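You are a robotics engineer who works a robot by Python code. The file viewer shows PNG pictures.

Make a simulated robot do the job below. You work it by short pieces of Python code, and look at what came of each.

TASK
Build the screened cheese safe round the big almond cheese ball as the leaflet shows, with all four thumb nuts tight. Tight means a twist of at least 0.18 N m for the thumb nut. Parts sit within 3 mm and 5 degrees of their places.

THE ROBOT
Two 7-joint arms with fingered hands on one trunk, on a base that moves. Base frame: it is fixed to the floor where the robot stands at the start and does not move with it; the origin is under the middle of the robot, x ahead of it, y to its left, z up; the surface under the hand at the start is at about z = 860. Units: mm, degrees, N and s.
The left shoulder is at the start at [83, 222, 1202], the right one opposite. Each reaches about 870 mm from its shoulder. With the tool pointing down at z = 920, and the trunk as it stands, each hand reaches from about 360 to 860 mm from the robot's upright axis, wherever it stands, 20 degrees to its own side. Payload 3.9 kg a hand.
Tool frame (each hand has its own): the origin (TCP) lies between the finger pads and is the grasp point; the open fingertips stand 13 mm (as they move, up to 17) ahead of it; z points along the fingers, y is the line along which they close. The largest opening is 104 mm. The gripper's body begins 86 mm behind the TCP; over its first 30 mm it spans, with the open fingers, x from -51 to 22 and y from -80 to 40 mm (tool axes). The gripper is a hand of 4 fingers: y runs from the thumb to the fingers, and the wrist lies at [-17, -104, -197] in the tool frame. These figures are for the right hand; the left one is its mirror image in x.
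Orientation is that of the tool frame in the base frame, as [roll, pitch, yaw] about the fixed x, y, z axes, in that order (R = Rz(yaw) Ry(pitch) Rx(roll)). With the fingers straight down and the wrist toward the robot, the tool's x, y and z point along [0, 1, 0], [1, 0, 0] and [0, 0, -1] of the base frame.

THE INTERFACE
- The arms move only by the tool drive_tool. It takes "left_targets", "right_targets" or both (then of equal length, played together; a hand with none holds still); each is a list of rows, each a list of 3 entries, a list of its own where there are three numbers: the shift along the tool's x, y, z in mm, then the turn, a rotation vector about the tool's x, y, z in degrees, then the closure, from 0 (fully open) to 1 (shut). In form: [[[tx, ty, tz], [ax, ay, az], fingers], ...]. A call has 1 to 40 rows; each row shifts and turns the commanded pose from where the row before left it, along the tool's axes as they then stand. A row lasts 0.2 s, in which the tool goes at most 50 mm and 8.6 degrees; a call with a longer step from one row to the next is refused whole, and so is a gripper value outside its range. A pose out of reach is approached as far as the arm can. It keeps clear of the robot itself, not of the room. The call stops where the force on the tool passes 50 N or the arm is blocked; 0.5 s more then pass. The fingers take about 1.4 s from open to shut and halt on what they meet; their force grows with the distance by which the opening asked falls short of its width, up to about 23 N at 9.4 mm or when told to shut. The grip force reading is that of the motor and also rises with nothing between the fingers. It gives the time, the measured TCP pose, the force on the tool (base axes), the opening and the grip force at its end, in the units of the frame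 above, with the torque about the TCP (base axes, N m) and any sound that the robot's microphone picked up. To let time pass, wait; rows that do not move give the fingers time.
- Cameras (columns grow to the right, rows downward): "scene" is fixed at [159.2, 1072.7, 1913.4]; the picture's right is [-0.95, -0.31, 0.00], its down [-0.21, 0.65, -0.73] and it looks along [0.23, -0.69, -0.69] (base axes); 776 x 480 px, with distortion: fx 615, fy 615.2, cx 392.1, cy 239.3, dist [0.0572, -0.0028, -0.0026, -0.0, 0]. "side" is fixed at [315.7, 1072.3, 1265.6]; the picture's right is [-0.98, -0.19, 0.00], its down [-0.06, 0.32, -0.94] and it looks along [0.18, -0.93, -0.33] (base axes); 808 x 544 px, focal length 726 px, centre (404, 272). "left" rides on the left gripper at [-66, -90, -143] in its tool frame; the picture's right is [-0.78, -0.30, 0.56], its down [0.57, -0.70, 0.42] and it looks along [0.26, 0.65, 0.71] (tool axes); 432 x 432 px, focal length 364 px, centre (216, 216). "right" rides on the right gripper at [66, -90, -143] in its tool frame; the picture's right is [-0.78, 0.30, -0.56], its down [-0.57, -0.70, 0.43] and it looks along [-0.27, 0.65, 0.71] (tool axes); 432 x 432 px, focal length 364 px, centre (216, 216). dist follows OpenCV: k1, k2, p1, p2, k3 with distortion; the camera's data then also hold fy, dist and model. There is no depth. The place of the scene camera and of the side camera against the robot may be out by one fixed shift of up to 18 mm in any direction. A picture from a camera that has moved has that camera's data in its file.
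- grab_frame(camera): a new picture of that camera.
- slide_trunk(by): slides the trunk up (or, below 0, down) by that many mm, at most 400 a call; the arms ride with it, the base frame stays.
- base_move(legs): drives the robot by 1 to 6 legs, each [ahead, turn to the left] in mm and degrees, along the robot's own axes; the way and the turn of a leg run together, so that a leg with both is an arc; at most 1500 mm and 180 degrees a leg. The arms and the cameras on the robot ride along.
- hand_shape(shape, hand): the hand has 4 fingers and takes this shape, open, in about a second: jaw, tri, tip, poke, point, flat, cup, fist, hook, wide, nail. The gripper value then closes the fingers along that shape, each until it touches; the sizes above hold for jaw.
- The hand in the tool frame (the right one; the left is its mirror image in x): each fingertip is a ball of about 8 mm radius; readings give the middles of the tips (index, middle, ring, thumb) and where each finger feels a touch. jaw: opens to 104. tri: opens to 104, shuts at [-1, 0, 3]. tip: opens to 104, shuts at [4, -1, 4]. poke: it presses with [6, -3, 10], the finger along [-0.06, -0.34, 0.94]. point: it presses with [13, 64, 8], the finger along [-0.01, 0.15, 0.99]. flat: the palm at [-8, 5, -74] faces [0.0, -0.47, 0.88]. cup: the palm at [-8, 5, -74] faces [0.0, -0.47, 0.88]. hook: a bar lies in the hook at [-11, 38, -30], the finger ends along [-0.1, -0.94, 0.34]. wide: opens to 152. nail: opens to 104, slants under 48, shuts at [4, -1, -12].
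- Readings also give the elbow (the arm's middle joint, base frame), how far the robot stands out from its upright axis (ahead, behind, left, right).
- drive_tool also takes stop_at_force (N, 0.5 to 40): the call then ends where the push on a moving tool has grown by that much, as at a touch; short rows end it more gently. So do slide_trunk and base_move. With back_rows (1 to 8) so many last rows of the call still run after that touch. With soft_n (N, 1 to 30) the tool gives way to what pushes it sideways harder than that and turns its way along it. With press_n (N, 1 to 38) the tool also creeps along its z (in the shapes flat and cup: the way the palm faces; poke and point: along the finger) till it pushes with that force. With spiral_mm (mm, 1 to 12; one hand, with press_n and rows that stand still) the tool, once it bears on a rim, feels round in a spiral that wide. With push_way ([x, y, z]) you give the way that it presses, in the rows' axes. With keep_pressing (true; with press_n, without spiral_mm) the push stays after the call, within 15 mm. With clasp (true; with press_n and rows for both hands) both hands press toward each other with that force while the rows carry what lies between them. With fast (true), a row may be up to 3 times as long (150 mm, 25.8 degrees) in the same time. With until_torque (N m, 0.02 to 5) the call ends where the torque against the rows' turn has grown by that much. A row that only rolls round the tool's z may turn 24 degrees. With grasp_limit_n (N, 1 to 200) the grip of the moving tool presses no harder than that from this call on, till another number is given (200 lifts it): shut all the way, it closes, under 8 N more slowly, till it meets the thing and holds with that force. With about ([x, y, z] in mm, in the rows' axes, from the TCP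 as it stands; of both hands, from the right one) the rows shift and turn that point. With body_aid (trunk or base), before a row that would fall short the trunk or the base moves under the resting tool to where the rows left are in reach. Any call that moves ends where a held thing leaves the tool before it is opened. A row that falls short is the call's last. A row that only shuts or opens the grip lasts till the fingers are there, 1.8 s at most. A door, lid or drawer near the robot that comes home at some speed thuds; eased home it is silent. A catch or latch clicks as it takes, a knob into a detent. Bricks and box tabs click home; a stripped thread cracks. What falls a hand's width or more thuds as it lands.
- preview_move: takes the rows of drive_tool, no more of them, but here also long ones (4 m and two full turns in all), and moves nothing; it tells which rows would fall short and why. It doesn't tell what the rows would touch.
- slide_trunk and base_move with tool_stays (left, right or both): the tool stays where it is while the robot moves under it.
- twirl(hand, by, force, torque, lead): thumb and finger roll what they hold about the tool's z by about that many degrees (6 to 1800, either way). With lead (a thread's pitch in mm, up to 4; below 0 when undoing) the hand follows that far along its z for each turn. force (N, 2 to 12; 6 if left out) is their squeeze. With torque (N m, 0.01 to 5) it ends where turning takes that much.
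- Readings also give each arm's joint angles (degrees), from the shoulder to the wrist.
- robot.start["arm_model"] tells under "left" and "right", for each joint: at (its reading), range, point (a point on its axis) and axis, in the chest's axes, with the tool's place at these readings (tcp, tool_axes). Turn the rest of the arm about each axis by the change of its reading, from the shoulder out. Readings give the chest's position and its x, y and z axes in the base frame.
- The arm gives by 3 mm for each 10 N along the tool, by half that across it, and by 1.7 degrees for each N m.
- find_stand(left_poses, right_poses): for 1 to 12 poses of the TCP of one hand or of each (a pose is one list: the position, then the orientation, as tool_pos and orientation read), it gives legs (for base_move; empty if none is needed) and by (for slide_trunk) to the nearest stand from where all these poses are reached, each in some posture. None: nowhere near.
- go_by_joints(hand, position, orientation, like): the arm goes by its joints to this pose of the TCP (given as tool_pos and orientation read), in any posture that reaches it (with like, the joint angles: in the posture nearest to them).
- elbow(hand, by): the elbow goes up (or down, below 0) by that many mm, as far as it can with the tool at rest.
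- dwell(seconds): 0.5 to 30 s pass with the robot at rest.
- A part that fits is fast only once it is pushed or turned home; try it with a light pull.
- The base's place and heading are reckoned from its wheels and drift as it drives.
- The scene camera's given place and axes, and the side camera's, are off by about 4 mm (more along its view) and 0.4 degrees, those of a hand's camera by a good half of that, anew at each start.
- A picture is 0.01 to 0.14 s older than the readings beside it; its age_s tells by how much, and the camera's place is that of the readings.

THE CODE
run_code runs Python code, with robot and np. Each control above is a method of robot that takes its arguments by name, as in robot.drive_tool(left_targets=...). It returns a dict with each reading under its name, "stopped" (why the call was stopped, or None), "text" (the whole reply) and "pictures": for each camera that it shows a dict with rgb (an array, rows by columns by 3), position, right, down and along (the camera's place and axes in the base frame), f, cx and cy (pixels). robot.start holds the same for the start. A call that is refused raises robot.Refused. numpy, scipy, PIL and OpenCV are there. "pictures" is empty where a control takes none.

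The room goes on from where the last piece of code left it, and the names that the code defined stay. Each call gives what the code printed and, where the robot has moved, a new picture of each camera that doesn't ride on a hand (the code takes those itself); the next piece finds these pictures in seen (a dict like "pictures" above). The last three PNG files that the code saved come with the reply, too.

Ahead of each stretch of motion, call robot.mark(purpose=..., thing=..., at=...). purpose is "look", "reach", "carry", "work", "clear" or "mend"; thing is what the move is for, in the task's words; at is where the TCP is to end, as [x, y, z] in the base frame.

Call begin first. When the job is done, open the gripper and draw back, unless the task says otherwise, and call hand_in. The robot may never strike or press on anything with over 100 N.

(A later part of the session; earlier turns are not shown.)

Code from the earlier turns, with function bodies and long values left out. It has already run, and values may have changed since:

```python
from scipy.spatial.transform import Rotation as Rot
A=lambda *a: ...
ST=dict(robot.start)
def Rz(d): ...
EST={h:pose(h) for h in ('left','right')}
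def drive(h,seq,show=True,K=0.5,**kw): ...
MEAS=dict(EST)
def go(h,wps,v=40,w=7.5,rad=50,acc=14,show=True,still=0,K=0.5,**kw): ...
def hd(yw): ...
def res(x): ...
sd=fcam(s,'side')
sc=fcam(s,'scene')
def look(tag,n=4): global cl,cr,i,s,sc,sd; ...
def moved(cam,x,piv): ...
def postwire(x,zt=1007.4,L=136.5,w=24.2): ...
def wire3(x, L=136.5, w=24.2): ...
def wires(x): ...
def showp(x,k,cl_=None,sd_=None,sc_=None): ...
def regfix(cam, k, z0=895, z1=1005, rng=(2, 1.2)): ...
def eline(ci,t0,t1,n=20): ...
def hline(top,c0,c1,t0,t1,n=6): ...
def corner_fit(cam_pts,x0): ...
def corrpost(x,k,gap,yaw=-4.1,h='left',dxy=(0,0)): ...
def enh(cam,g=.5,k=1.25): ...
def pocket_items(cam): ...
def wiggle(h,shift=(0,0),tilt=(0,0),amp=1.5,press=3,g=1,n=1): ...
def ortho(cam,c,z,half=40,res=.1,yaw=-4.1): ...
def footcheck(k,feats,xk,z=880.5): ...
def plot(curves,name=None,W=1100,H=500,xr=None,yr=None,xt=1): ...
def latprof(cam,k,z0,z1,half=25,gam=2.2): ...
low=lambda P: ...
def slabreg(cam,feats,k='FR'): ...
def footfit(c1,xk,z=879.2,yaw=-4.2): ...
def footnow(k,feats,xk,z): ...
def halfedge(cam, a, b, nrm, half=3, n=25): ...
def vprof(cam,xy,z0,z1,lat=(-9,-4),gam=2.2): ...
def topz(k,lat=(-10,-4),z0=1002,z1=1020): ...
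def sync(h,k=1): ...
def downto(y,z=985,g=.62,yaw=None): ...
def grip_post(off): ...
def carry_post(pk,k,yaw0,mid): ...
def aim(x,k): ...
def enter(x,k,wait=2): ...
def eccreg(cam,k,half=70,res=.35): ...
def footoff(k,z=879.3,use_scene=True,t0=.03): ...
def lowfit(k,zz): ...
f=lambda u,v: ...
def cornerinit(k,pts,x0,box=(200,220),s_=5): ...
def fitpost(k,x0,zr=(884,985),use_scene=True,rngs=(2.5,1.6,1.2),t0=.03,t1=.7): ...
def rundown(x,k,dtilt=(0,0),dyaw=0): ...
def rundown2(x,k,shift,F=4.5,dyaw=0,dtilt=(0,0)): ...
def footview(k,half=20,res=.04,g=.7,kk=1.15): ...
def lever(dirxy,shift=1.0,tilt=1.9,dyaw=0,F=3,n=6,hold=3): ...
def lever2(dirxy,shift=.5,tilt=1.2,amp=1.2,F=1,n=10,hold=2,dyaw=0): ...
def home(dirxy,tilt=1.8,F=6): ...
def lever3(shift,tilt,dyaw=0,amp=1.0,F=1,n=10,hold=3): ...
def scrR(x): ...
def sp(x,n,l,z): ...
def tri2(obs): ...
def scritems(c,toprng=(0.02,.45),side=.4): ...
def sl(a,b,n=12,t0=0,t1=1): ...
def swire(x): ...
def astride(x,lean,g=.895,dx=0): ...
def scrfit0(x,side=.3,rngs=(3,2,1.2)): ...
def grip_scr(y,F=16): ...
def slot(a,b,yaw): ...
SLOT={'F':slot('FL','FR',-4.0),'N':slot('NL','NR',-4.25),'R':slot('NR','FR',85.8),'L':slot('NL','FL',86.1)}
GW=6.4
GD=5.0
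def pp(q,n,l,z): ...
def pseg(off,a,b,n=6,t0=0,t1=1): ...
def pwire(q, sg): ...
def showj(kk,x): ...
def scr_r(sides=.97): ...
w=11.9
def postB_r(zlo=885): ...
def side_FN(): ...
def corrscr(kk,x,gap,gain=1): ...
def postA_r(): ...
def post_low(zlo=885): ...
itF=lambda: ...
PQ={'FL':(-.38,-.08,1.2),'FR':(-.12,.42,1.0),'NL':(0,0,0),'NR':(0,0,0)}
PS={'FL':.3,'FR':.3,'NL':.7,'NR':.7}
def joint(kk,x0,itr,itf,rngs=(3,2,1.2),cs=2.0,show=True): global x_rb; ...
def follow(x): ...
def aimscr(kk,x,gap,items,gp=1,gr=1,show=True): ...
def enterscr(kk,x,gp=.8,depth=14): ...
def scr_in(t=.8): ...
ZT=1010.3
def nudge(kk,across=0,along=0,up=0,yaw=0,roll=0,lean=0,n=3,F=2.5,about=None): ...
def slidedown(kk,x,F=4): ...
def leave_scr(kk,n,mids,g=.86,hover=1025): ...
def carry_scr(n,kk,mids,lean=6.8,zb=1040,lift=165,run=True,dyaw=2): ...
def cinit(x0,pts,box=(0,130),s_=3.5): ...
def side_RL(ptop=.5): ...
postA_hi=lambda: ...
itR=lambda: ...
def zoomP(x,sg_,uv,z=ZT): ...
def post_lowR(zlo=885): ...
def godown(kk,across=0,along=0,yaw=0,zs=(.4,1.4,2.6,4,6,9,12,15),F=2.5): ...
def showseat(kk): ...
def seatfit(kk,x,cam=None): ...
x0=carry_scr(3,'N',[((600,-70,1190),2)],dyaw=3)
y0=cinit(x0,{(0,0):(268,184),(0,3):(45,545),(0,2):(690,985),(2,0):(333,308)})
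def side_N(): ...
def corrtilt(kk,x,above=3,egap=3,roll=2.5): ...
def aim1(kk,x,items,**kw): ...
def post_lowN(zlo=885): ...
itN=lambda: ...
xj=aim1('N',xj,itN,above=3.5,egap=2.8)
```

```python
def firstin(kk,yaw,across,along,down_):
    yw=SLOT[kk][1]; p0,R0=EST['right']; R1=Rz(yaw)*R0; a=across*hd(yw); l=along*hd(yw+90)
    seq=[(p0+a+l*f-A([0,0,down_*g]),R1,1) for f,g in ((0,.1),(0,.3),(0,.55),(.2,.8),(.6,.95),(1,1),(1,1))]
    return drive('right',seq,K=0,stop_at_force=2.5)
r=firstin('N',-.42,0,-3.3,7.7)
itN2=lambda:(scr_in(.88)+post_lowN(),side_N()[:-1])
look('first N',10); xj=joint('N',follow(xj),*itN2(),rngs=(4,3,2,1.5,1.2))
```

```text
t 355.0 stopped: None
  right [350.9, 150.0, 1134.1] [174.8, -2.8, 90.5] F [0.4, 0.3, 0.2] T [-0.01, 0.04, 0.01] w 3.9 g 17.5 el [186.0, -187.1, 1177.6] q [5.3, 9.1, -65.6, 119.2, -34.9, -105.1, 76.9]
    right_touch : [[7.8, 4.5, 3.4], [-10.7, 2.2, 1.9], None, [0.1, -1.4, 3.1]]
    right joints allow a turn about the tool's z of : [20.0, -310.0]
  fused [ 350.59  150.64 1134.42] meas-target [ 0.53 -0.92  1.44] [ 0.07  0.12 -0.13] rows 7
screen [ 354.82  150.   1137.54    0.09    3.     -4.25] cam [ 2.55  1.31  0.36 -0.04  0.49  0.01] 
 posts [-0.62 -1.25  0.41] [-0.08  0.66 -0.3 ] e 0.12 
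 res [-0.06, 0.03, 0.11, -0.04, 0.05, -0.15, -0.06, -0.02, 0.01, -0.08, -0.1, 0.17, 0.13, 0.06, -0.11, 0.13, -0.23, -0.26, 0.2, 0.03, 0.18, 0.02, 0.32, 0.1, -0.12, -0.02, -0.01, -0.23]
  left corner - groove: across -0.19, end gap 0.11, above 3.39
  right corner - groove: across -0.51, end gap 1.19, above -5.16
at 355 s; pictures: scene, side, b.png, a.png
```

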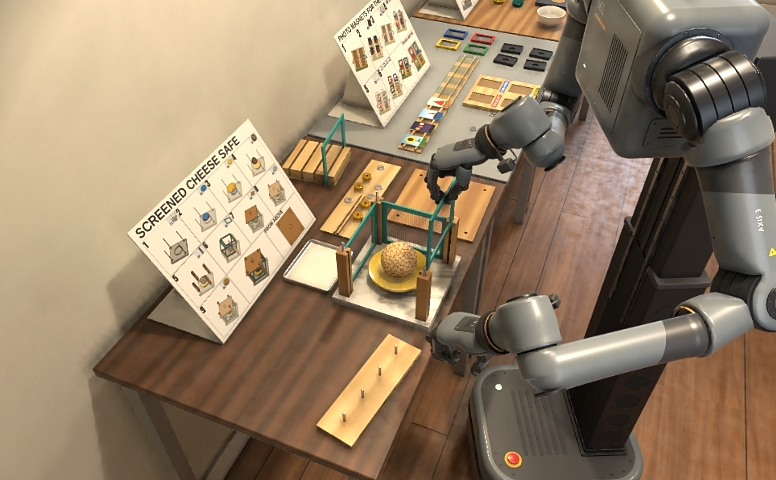

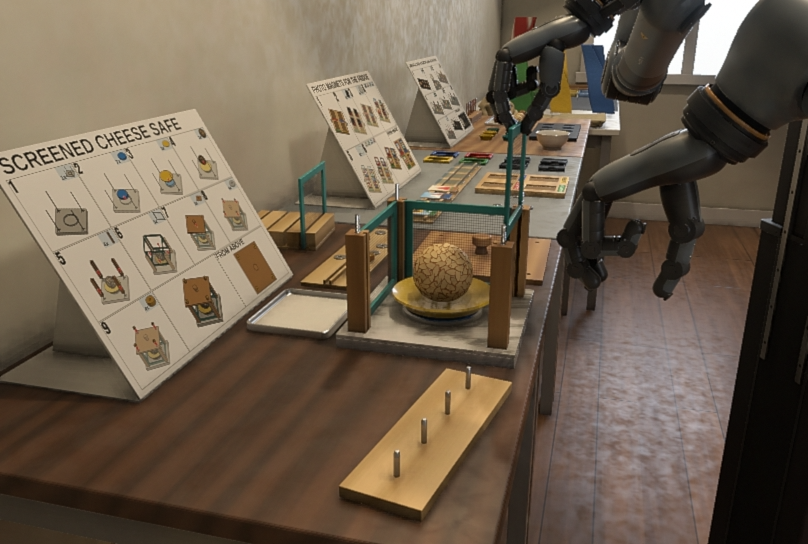

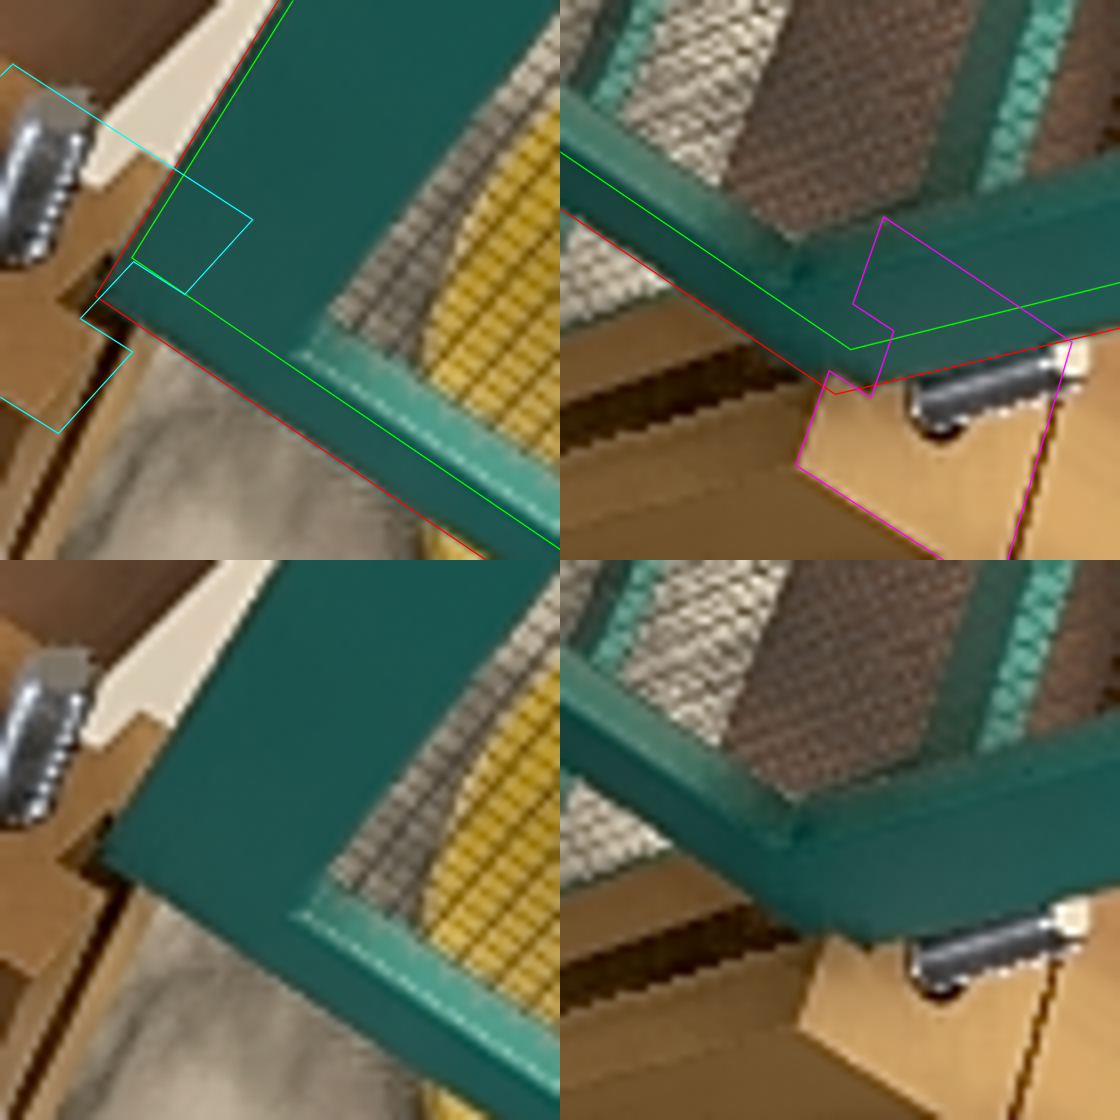

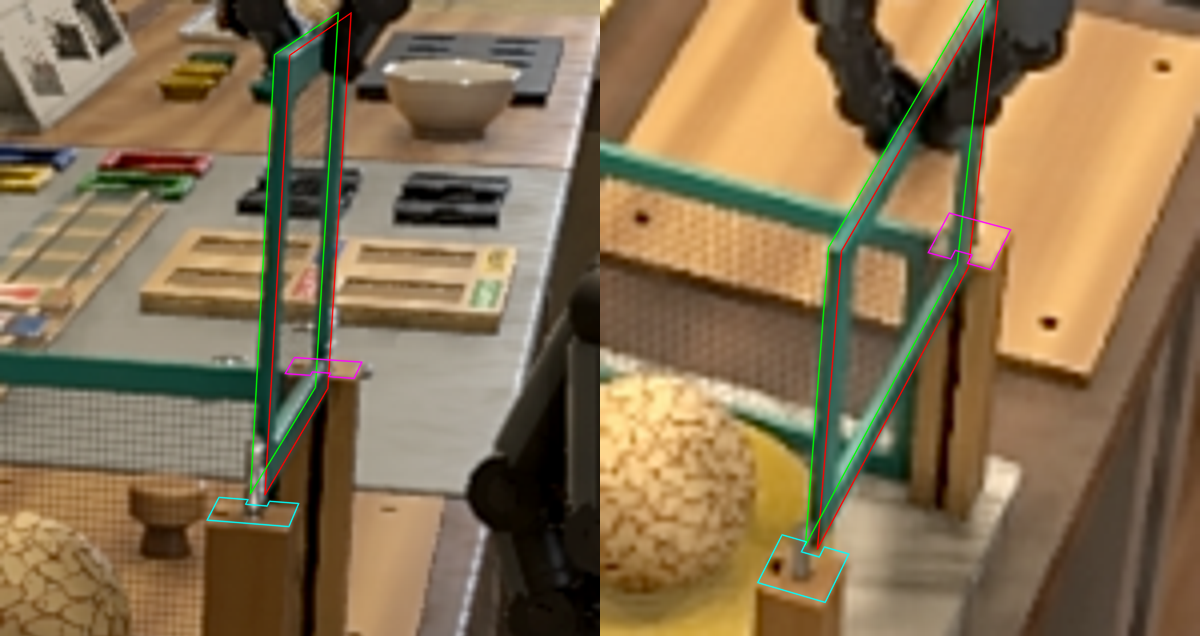

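```python
r=godown('N',across=.25,yaw=-.1,zs=(.8,2,3.3,4.6,6,8,10.5))
look('in N',10); xj=joint('N',follow(xj),scr_in(.8)+post_lowN(),side_N()[:3]+side_N()[4:-1],rngs=(4,3,2,1.5,1.2))
if not r['stopped'] and max(q[2] for q in joint.d)<-4:
    r=slidedown('N',xj); showseat('N')
```

```text
t 357.1 stopped: None
  right [351.0, 150.7, 1125.2] [174.8, -2.8, 90.5] F [-0.4, 0.2, -0.2] T [0.06, 0.0, 0.0] w 3.8 g 18.1 el [187.0, -191.0, 1177.3] q [4.7, 9.7, -65.7, 118.3, -35.0, -103.6, 77.9]
    right_touch : [[7.7, 4.4, 2.8], [-10.2, 3.2, 2.0], None, [0.3, -1.3, 3.2]]
    right joints allow a turn about the tool's z of : [30.0, -320.0]
  fused [ 350.94  151.41 1124.89] meas-target [ 0.62 -0.13  2.41] [ 0.09  0.09 -0.04] rows 7
screen [ 354.84  150.6  1128.85    0.08    3.07   -4.22] cam [ 2.3   1.06  1.07 -0.08  0.56  0.08] 
 posts [-0.53 -1.52  0.12] [ 0.17  0.4  -0.39] e 0.11 
 res [-0.05, 0.03, 0.06, -0.08, 0.07, -0.11, -0.03, 0.02, 0.09, -0.05, -0.11, 0.18, 0.08, 0.01, -0.07, -0.09, -1.14, -0.08, -0.01, 0.06, 0.17, -0.04, 0.03, -0.18, -0.09, -0.03, -0.22]
  left corner - groove: across -0.33, end gap -0.90, above -5.20
  right corner - groove: across -0.78, end gap 2.20, above -13.94
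shift [ 0.8  5.3 -0. ] H 121.34677850237449
t 363.1 stopped: stopped in row 28 (right hand): the force on the tool changed by as much as was asked; the commanded pose now lies on the row's line, as far along as the tool got
  right [352.7, 157.8, 1005.8] [175.2, 0.3, 90.5] F [0.0, 2.1, -0.8] T [0.05, 0.02, 0.0] w 4.2 g 18.2 el [185.3, -201.6, 1175.9] q [3.8, 11.7, -68.1, 100.6, -34.1, -90.7, 89.0]
    right_touch : [[7.8, 3.8, 2.9], [-10.8, 3.1, 2.2], None, [0.3, -2.0, 1.8]]
    right joints allow a turn about the tool's z of : [30.0, -320.0]
    stopped in row 28 (right hand) : the force on the tool changed by as much as was asked; the commanded pose now lies on the row's line, as far along as the tool got
  fused [ 352.27  157.9  1005.5 ] meas-target [ 1.19  1.07 11.37] [ 0.08  0.27 -0.  ] rows 31
above seat 1.9559854400396262
at 363 s; pictures: scene, side, a.png, b.png
```

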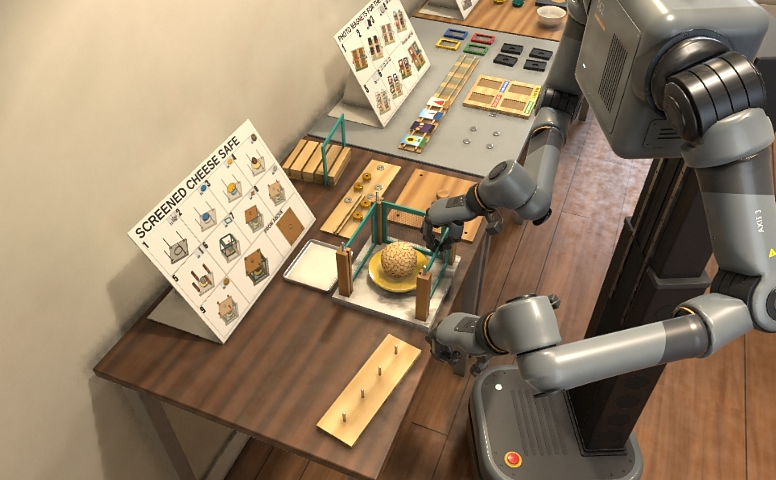

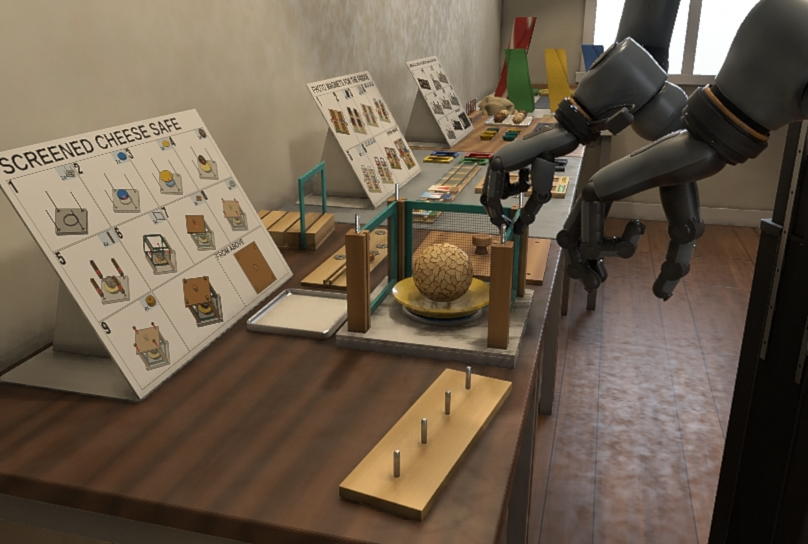

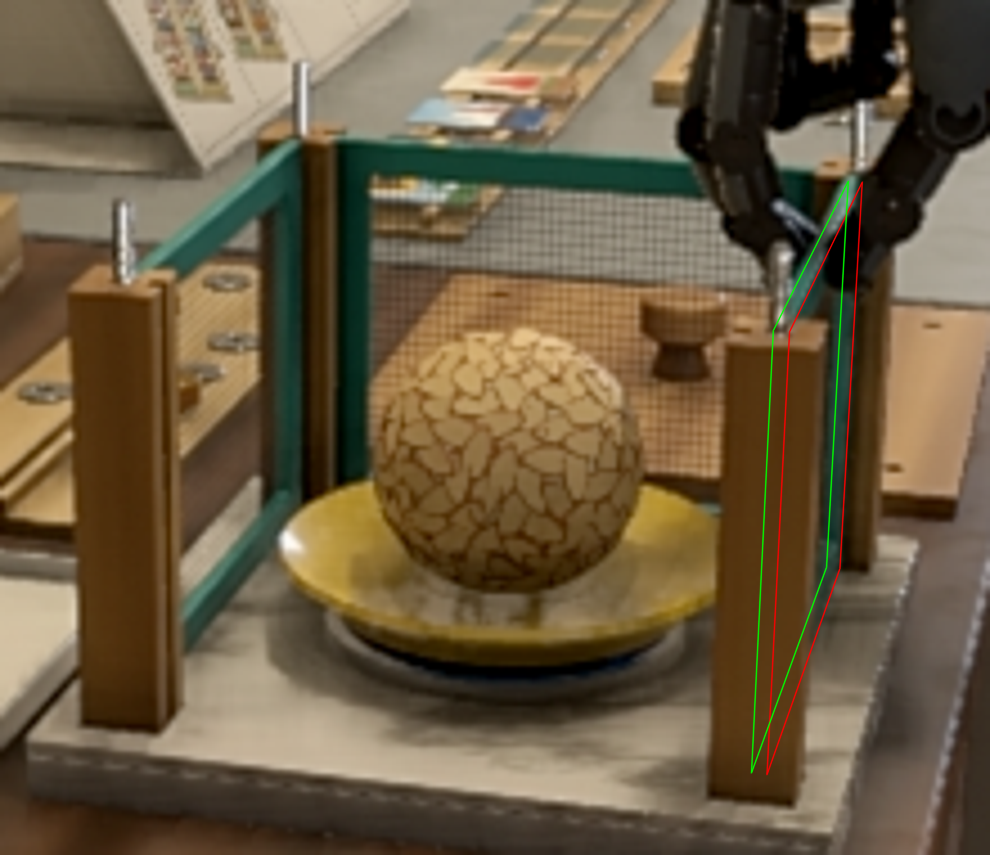

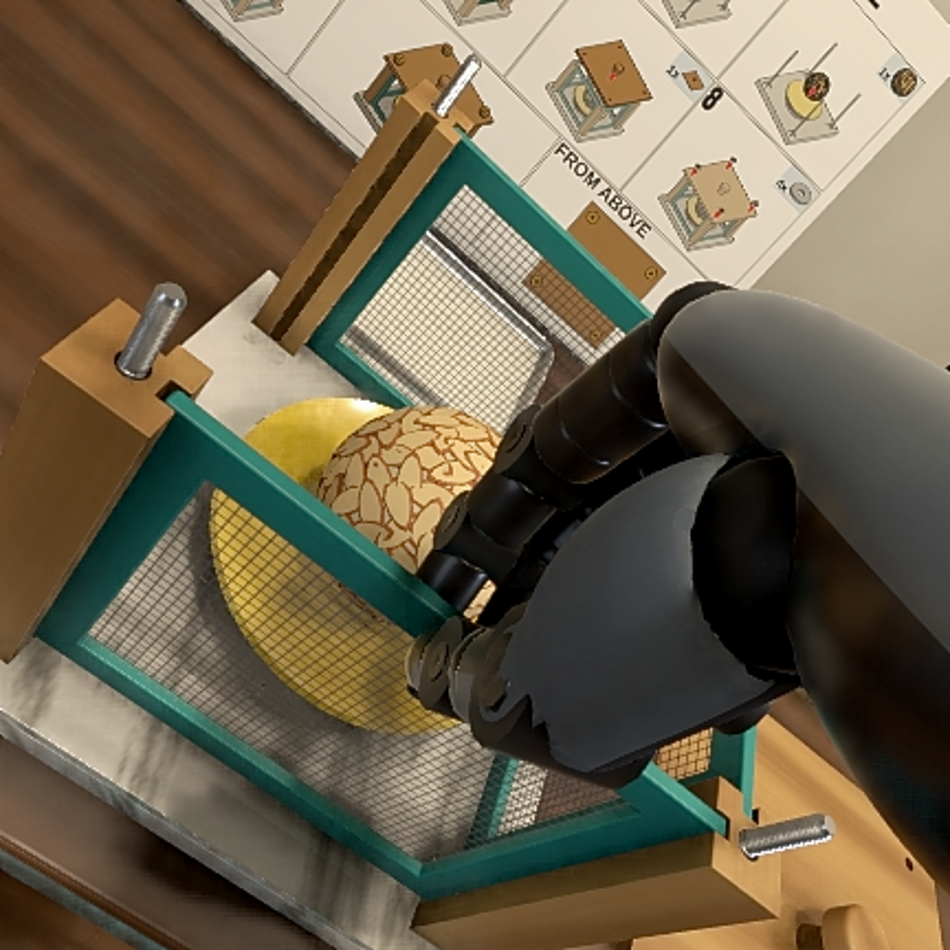

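```python
y=leave_scr('N',4,[((560,-30,1095),0)])
```

```text
check ({'upper': (274, 'rodNR'), 'fore': (160, 'rodNR'), 'hand': (87, 'rodNR'), 'cam': (132, 'other_fing')}, np.float64(0.1), array([ 12.,  46., -23.,  81.,  17., -44.,  47.])) every row is in reach
t 369.0 stopped: None
  right [739.4, -198.0, 1027.9] [173.3, 0.0, 92.3] F [-0.2, 0.1, 0.3] T [0.01, 0.02, -0.02] w 13.6 g 0.1 el [289.6, -337.8, 1265.5] q [11.1, 45.9, -21.7, 81.8, 17.4, -43.9, 46.0]
    right joints allow a turn about the tool's z of : [110.0, -90.0]
  fused [ 739.2  -197.63 1027.7 ] meas-target [ 0.48 -1.34  2.7 ] [ 0.06 -0.16  0.18] rows 20
[739.14, -196.72, 996.04, -0.22, -0.0, 2.25] 0.22 [0.22, 0.09, 0.38, 0.36, 0.05, 0.11]
at 369 s; pictures: scene, side, b.png
```

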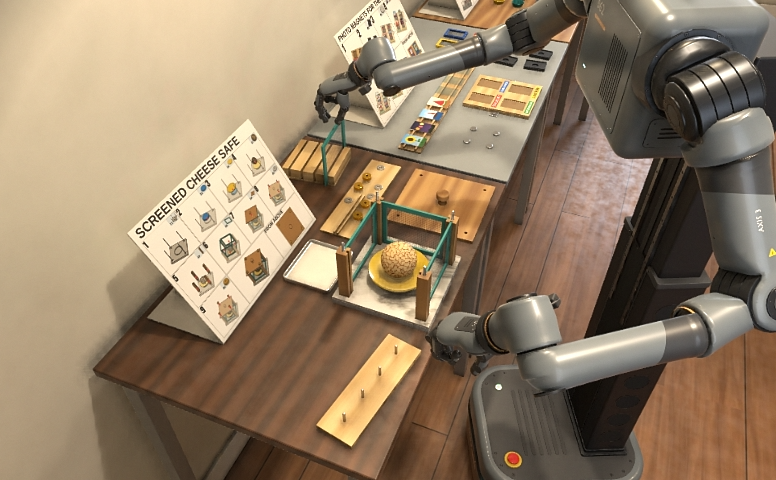

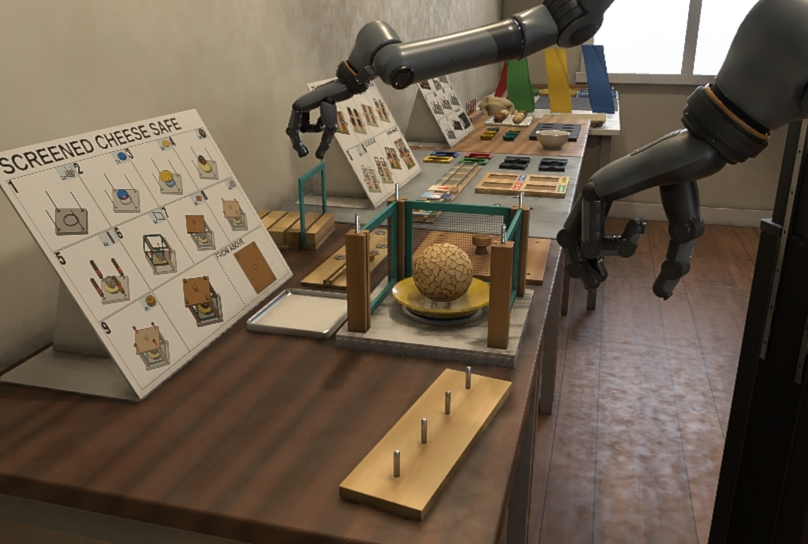

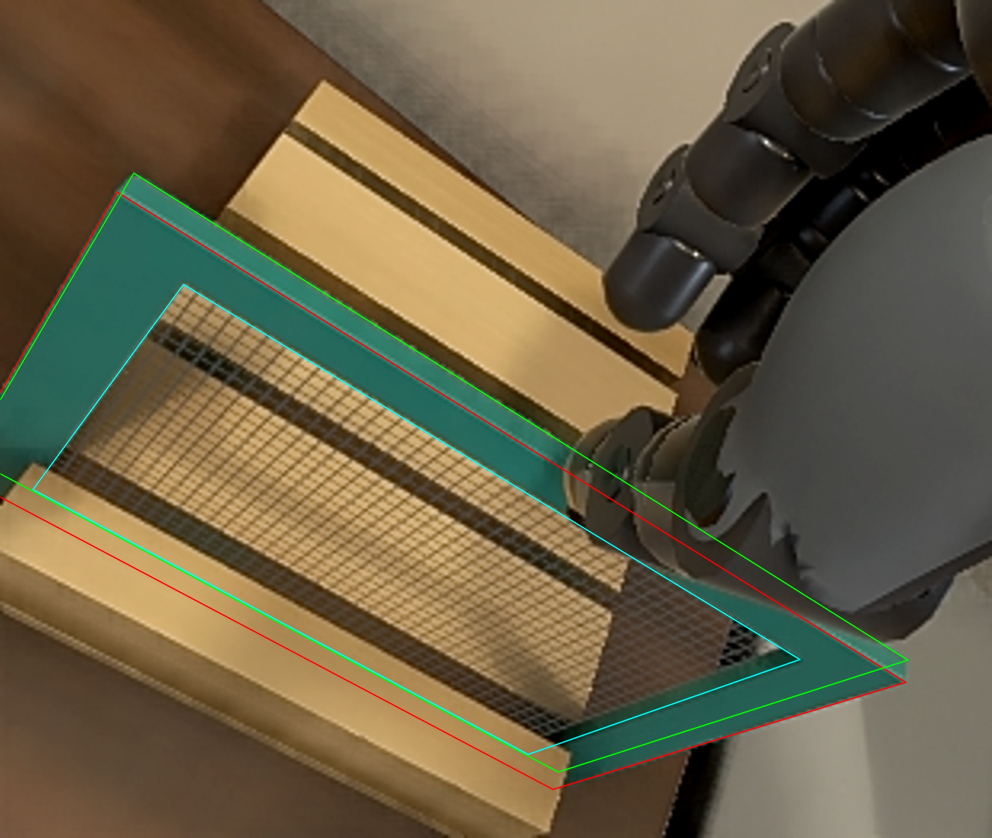

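```python
y[2]=995.5
y=astride(y,6.5,g=.875,dx=.3)
o=MEAS['right'][1].inv().apply(sp(y,0,0,-6)-MEAS['right'][0])
if abs(o[1])<3 and abs(o[2]-3.2)<2: 
    y=grip_scr(y,F=18)
    if ST.get('right_touch') and all(ST['right_touch'][j] for j in (0,1,3)):
        x0=carry_scr(4,'L',[((640,-110,1185),20),((520,90,1190),62)],dyaw=4,lean=5.8)
```

```text
t 371.1 stopped: None
  right [739.8, -196.8, 992.1] [173.2, 0.0, 92.5] F [-0.5, 0.5, 0.1] T [0.02, 0.02, -0.01] w 13.7 g 0.1 el [290.8, -324.5, 1252.2] q [12.2, 42.3, -23.1, 75.1, 14.4, -39.2, 46.3]
    right joints allow a turn about the tool's z of : [100.0, -30.0]
  fused [ 739.82 -195.67  992.34] meas-target [ 0.48 -0.25 -0.37] [ 0.04 -0.22  0.18] rows 9
[738.67, -196.54, 995.45, -0.27, -0.0, 2.26] 0.14 [0.27, 0.07, 0.35, 0.39, 0.05, 0.1] rail middle in tool [-0.8 -1.5  2.7] [[7.8, 14.1, 3.8], [-10.8, 14.5, 3.9], [-30.1, -7.3, -53.9], [0.5, -15.5, 3.2]]
t 372.7 stopped: None
  right [739.7, -196.8, 992.9] [173.3, 0.0, 92.3] F [-0.5, 0.1, 0.8] T [0.0, 0.0, 0.01] w 3.9 g 18.0 el [288.9, -323.7, 1252.9] q [11.9, 42.3, -23.0, 75.5, 14.2, -39.3, 46.4]
    left_mean force : [0.16, 0.22, -0.37]
    right_mean force : [-0.32, 0.29, 0.06]
    right_touch : [[7.2, 1.8, 3.0], [-10.7, 2.2, 2.4], None, [0.4, -3.3, 1.6]]
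    right joints allow a turn about the tool's z of : [100.0, -30.0]
  fused [ 737.79 -195.97  992.49] meas-target [-0.18 -0.51 -0.07] [ 0.04 -0.25  0.02] rows 4
[[7.2, 7.3, 3.8], [-11.3, 7.8, 2.3], [-30.3, -7.0, -59.3], [-0.2, -9.6, 1.6]]
[738.29, -196.06, 996.5, -0.37, 0.02, 2.07] 0.15 [0.39, 0.09, 0.54, 0.48, 0.06, 0.17] rail middle in tool [-0.1  0.3  2. ] [[7.2, 7.3, 3.8], [-11.3, 7.8, 2.3], [-30.3, -7.0, -59.3], [-0.2, -9.6, 1.6]]
check ({'upper': (325, 'rodNR'), 'fore': (267, 'rodFR'), 'hand': (217, 'rodFL'), 'cam': (201, 'rodFR')}, np.float64(0.1), array([ 40.,  34., -52., 112.,  54., -61.,   0.])) every row is in reach
t 378.8 stopped: None
  right [449.1, 241.6, 1163.9] [174.3, 0.2, 179.8] F [0.1, 0.6, 0.1] T [-0.01, 0.0, 0.03] w 3.1 g 17.8 el [380.3, -218.4, 1287.7] q [39.8, 33.5, -51.7, 112.2, 53.2, -60.4, 0.5]
    left_mean force : [0.1, 0.04, -0.39]
    right_mean force : [-0.23, 0.11, -0.12]
    right_touch : [[7.3, 2.1, 3.0], [-10.9, 2.1, 1.2], None, [0.0, -3.1, 2.1]]
    right joints allow a turn about the tool's z of : [110.0, -180.0]
  fused [ 448.19  241.68 1163.89] meas-target [ 0.3   1.94 -0.89] [-0.06 -0.1  -0.28] rows 30
at 379 s; pictures: scene, side, b.png, a.png
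```

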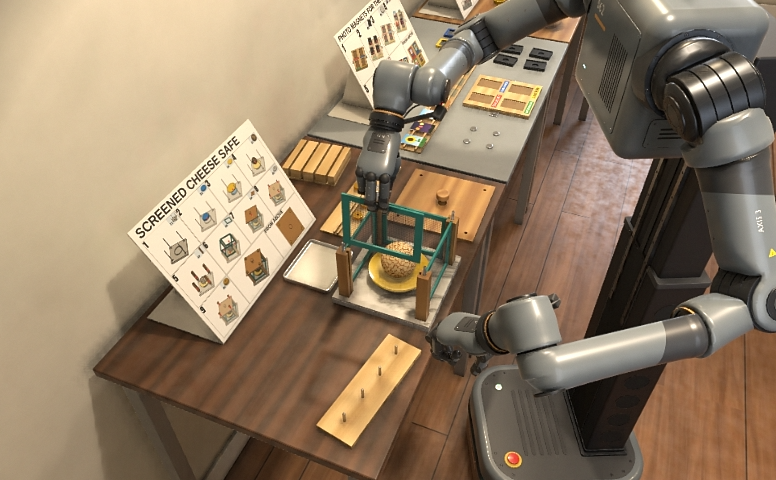

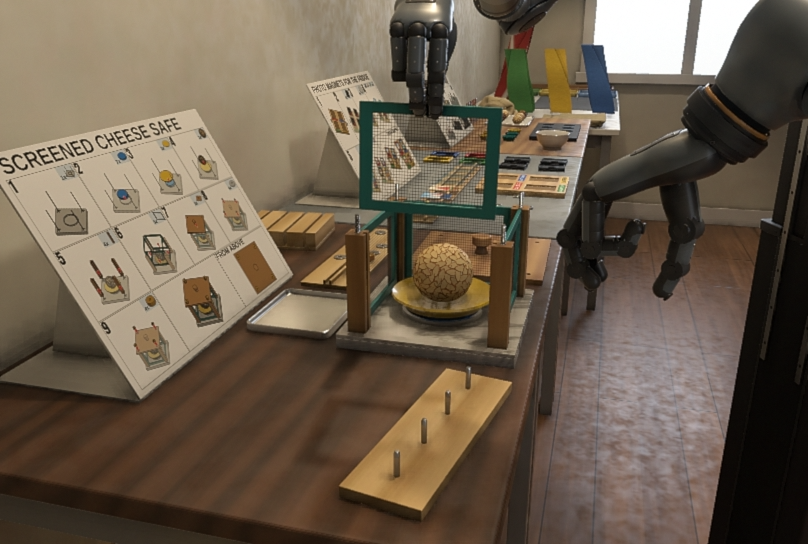

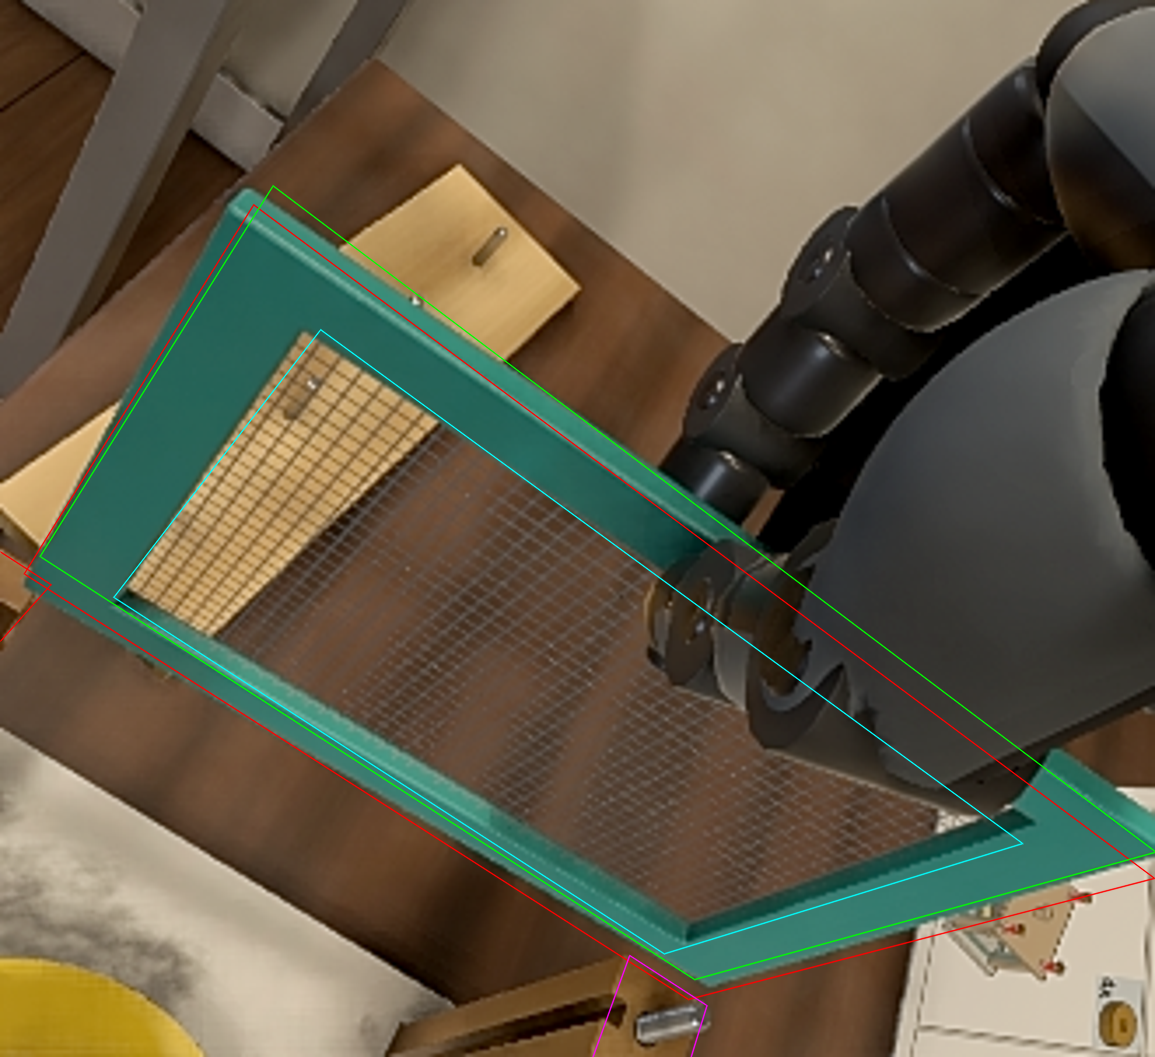

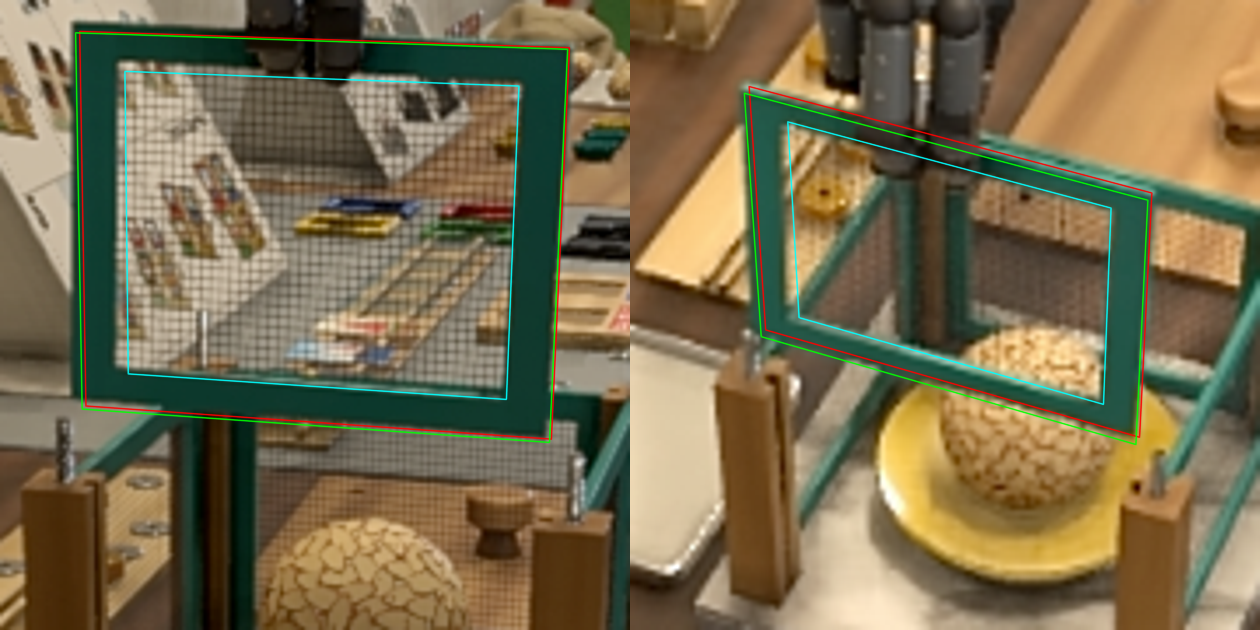

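```python
PQ['NL']=(0,0,0); PS['NL']=.6; PQ['FL']=(0,0,0); PS['FL']=.6
y0=cinit(x0,{(0,0):(228,207),(0,3):(24,582),(0,2):(712,985),(2,0):(303,333)})
def side_L():
    return [(sd,sl((1,1,0,0,0),(1,1,1,0,0),16,.03,.85)),(sd,sl((1,-1,0,0,0),(1,-1,1,0,0),16,.03,.85)),(sd,sl((1,1,1,0,0),(1,-1,1,0,0),12,.08,.6)),(sd,sl((1,1,0,1,1),(1,-1,0,1,1),8,.03,.3)),(sd,sl((1,1,0,1,1),(1,-1,0,1,1),8,.72,.97)),
            (sd,pseg(17,(w,-w,ZT),(w,-w,900),10,.03,.7)),(sd,pseg(20,(w,-w,ZT),(w,-w,900),10,.03,.7)),(sd,pseg(20,(-w,w,ZT),(-w,w,900),10,.25,.6)),
            (sc,sl((1,1,1,0,0),(1,-1,1,0,0),16,.08,.92)),(sc,sl((-1,1,0,0,0),(-1,-1,0,0,0),8,.72,.97)),(sc,sl((1,-1,0,0,0),(1,-1,1,0,0),10,.05,.9))]
xj=joint('L',y0,scr_r()+postB_r()[:3]+[pseg(20,(-w,w,ZT),(-GW/2,w,ZT),3,.2,.6),pseg(20,(w,w,ZT),(GW/2,w,ZT),3,.2,.8),pseg(17,(6,-w,ZT),(GW/2,-w,ZT),3,0,.8)],side_L(),rngs=(4,3,2,1.2))
```

```text
[ 450.5  241.6 1167.9   -0.6   -1.5   87.8] [ 0.   0.3  0.5  0.5 -0.8 -0.2  0.1 -0.3 -1.  -0.2  1.2]
screen [ 451.73  243.36 1168.22    0.23   -1.45   88.3 ] cam [ 3.2   1.87 -0.25 -0.48 -0.03  0.37] 
 posts [ 0.13 -0.08  0.84] [-0.02  0.83  1.07] e 0.11 
 res [-0.01, -0.03, 0.1, -0.07, -0.01, -0.43, -0.04, 0.01, -0.04, 0.18, -0.15, -0.07, 0.04, 0.13, -0.27, -0.34, 0.33, -0.09, 0.02, -0.01, -0.16, 0.04, 0.09, 0.04, 0.04, -0.0]
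  left corner - groove: across -0.29, end gap 4.04, above 27.60
  right corner - groove: across 5.28, end gap -1.07, above 31.73
at 379 s; pictures: b.png, a.png
```

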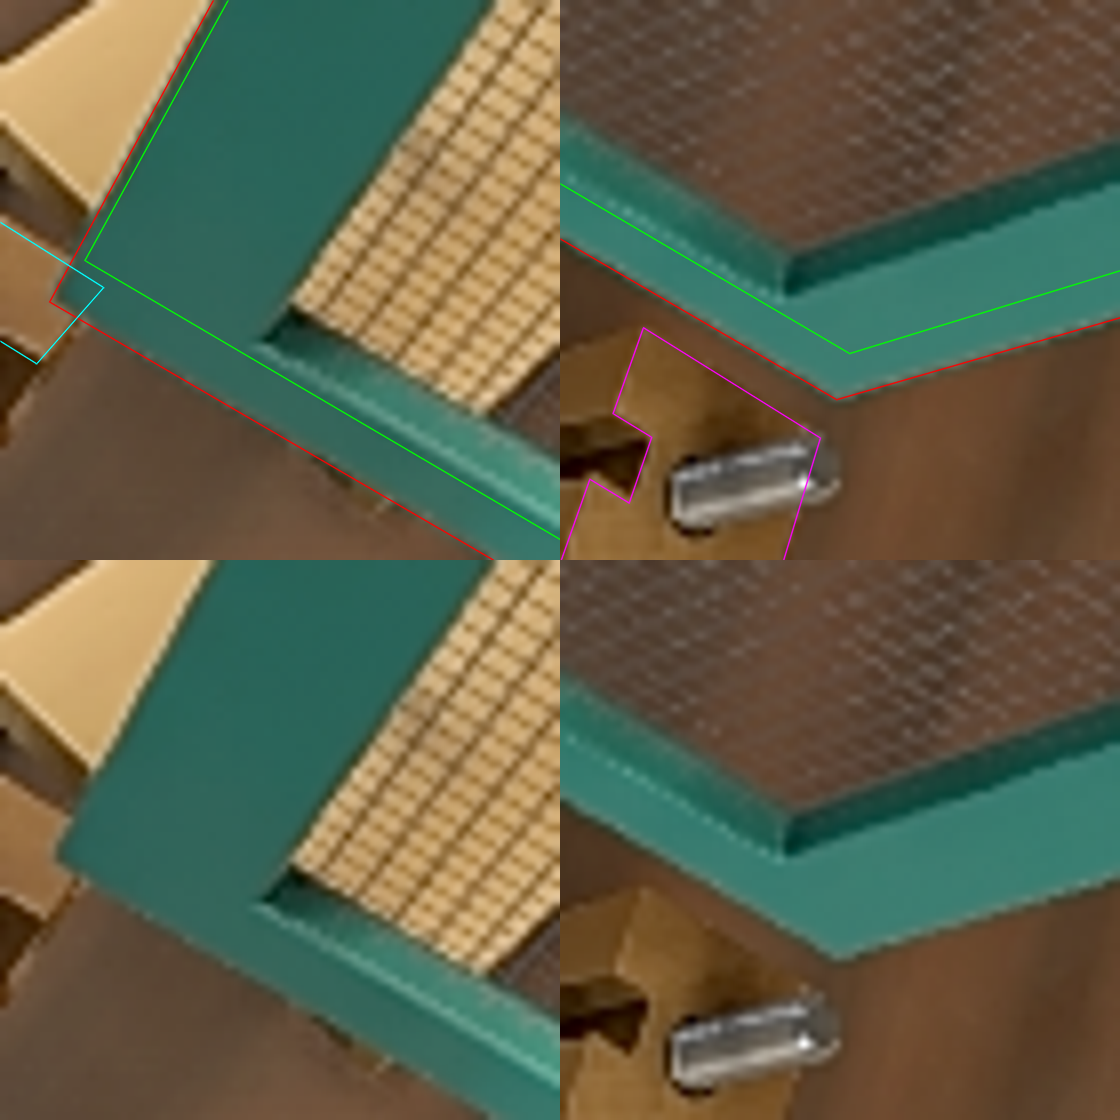

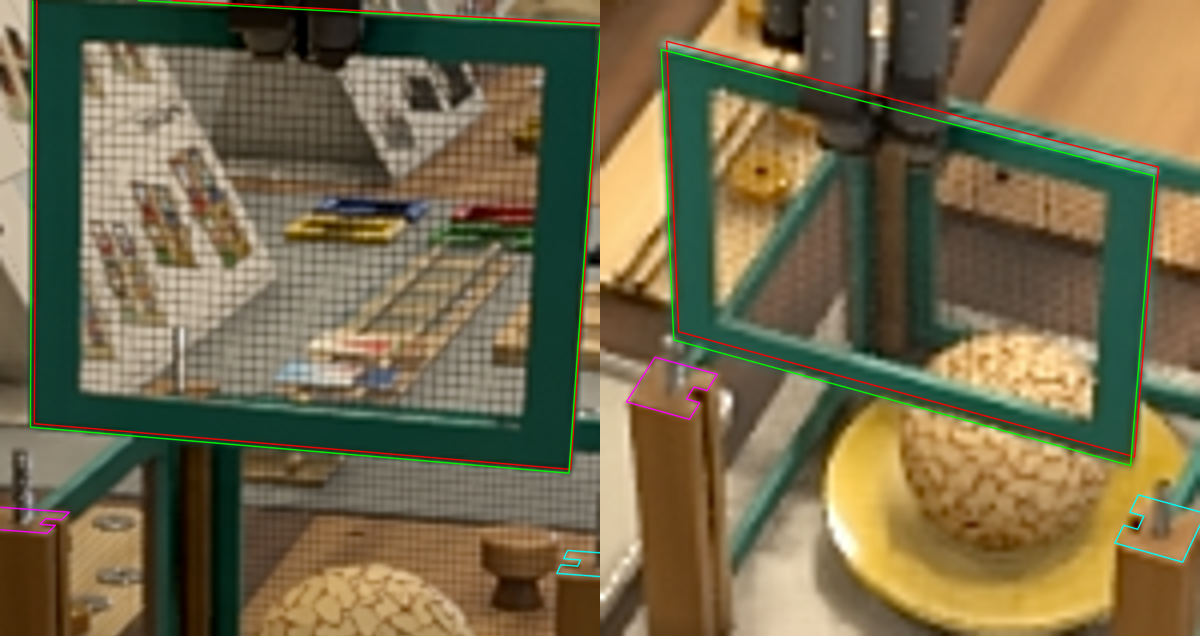

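```python
itL=lambda:(scr_r(.93)+post_lowN(),side_L())
xj=aim1('L',xj,itL,above=3.5,egap=2.8)
```

```text
t 380.5 stopped: None
  right [454.0, 237.4, 1141.1] [174.0, -3.7, 178.1] F [-0.8, -0.4, -0.7] T [0.0, 0.01, 0.01] w 3.1 g 18.3 el [374.6, -221.6, 1281.9] q [38.0, 33.2, -51.3, 109.0, 55.7, -58.3, -0.8]
    right_touch : [[6.7, 2.5, 2.9], [-10.9, 2.1, 2.2], None, [-0.1, -2.8, 2.0]]
    right joints allow a turn about the tool's z of : [110.0, -180.0]
  fused [ 453.47  237.36 1140.59] meas-target [ 1.11  0.78 -1.54] [-0.19 -0.17 -0.01] rows 8
screen [ 457.02  238.95 1145.7     0.13    2.25   86.52] cam [ 2.91  1.74  0.68 -0.51 -0.09  0.42] 
 posts [ 0.15 -0.04  1.6 ] [-0.01  1.07 -0.31] e 0.12 
 res [-0.03, -0.02, 0.06, -0.04, 0.03, -0.38, 0.01, -0.04, 0.11, 0.15, -0.15, 0.22, 0.04, 0.22, -0.0, 0.86, -0.67, -0.15, 0.07, -0.36, 0.34, -0.18, 0.16, 0.05, -0.09, -0.08, 0.15, 0.07, -0.08, 0.02]
  left corner - groove: across -1.85, end gap 1.27, above 10.41
  right corner - groove: across -1.66, end gap 1.63, above 3.99
at 381 s; pictures: scene, side, b.png, a.png
```

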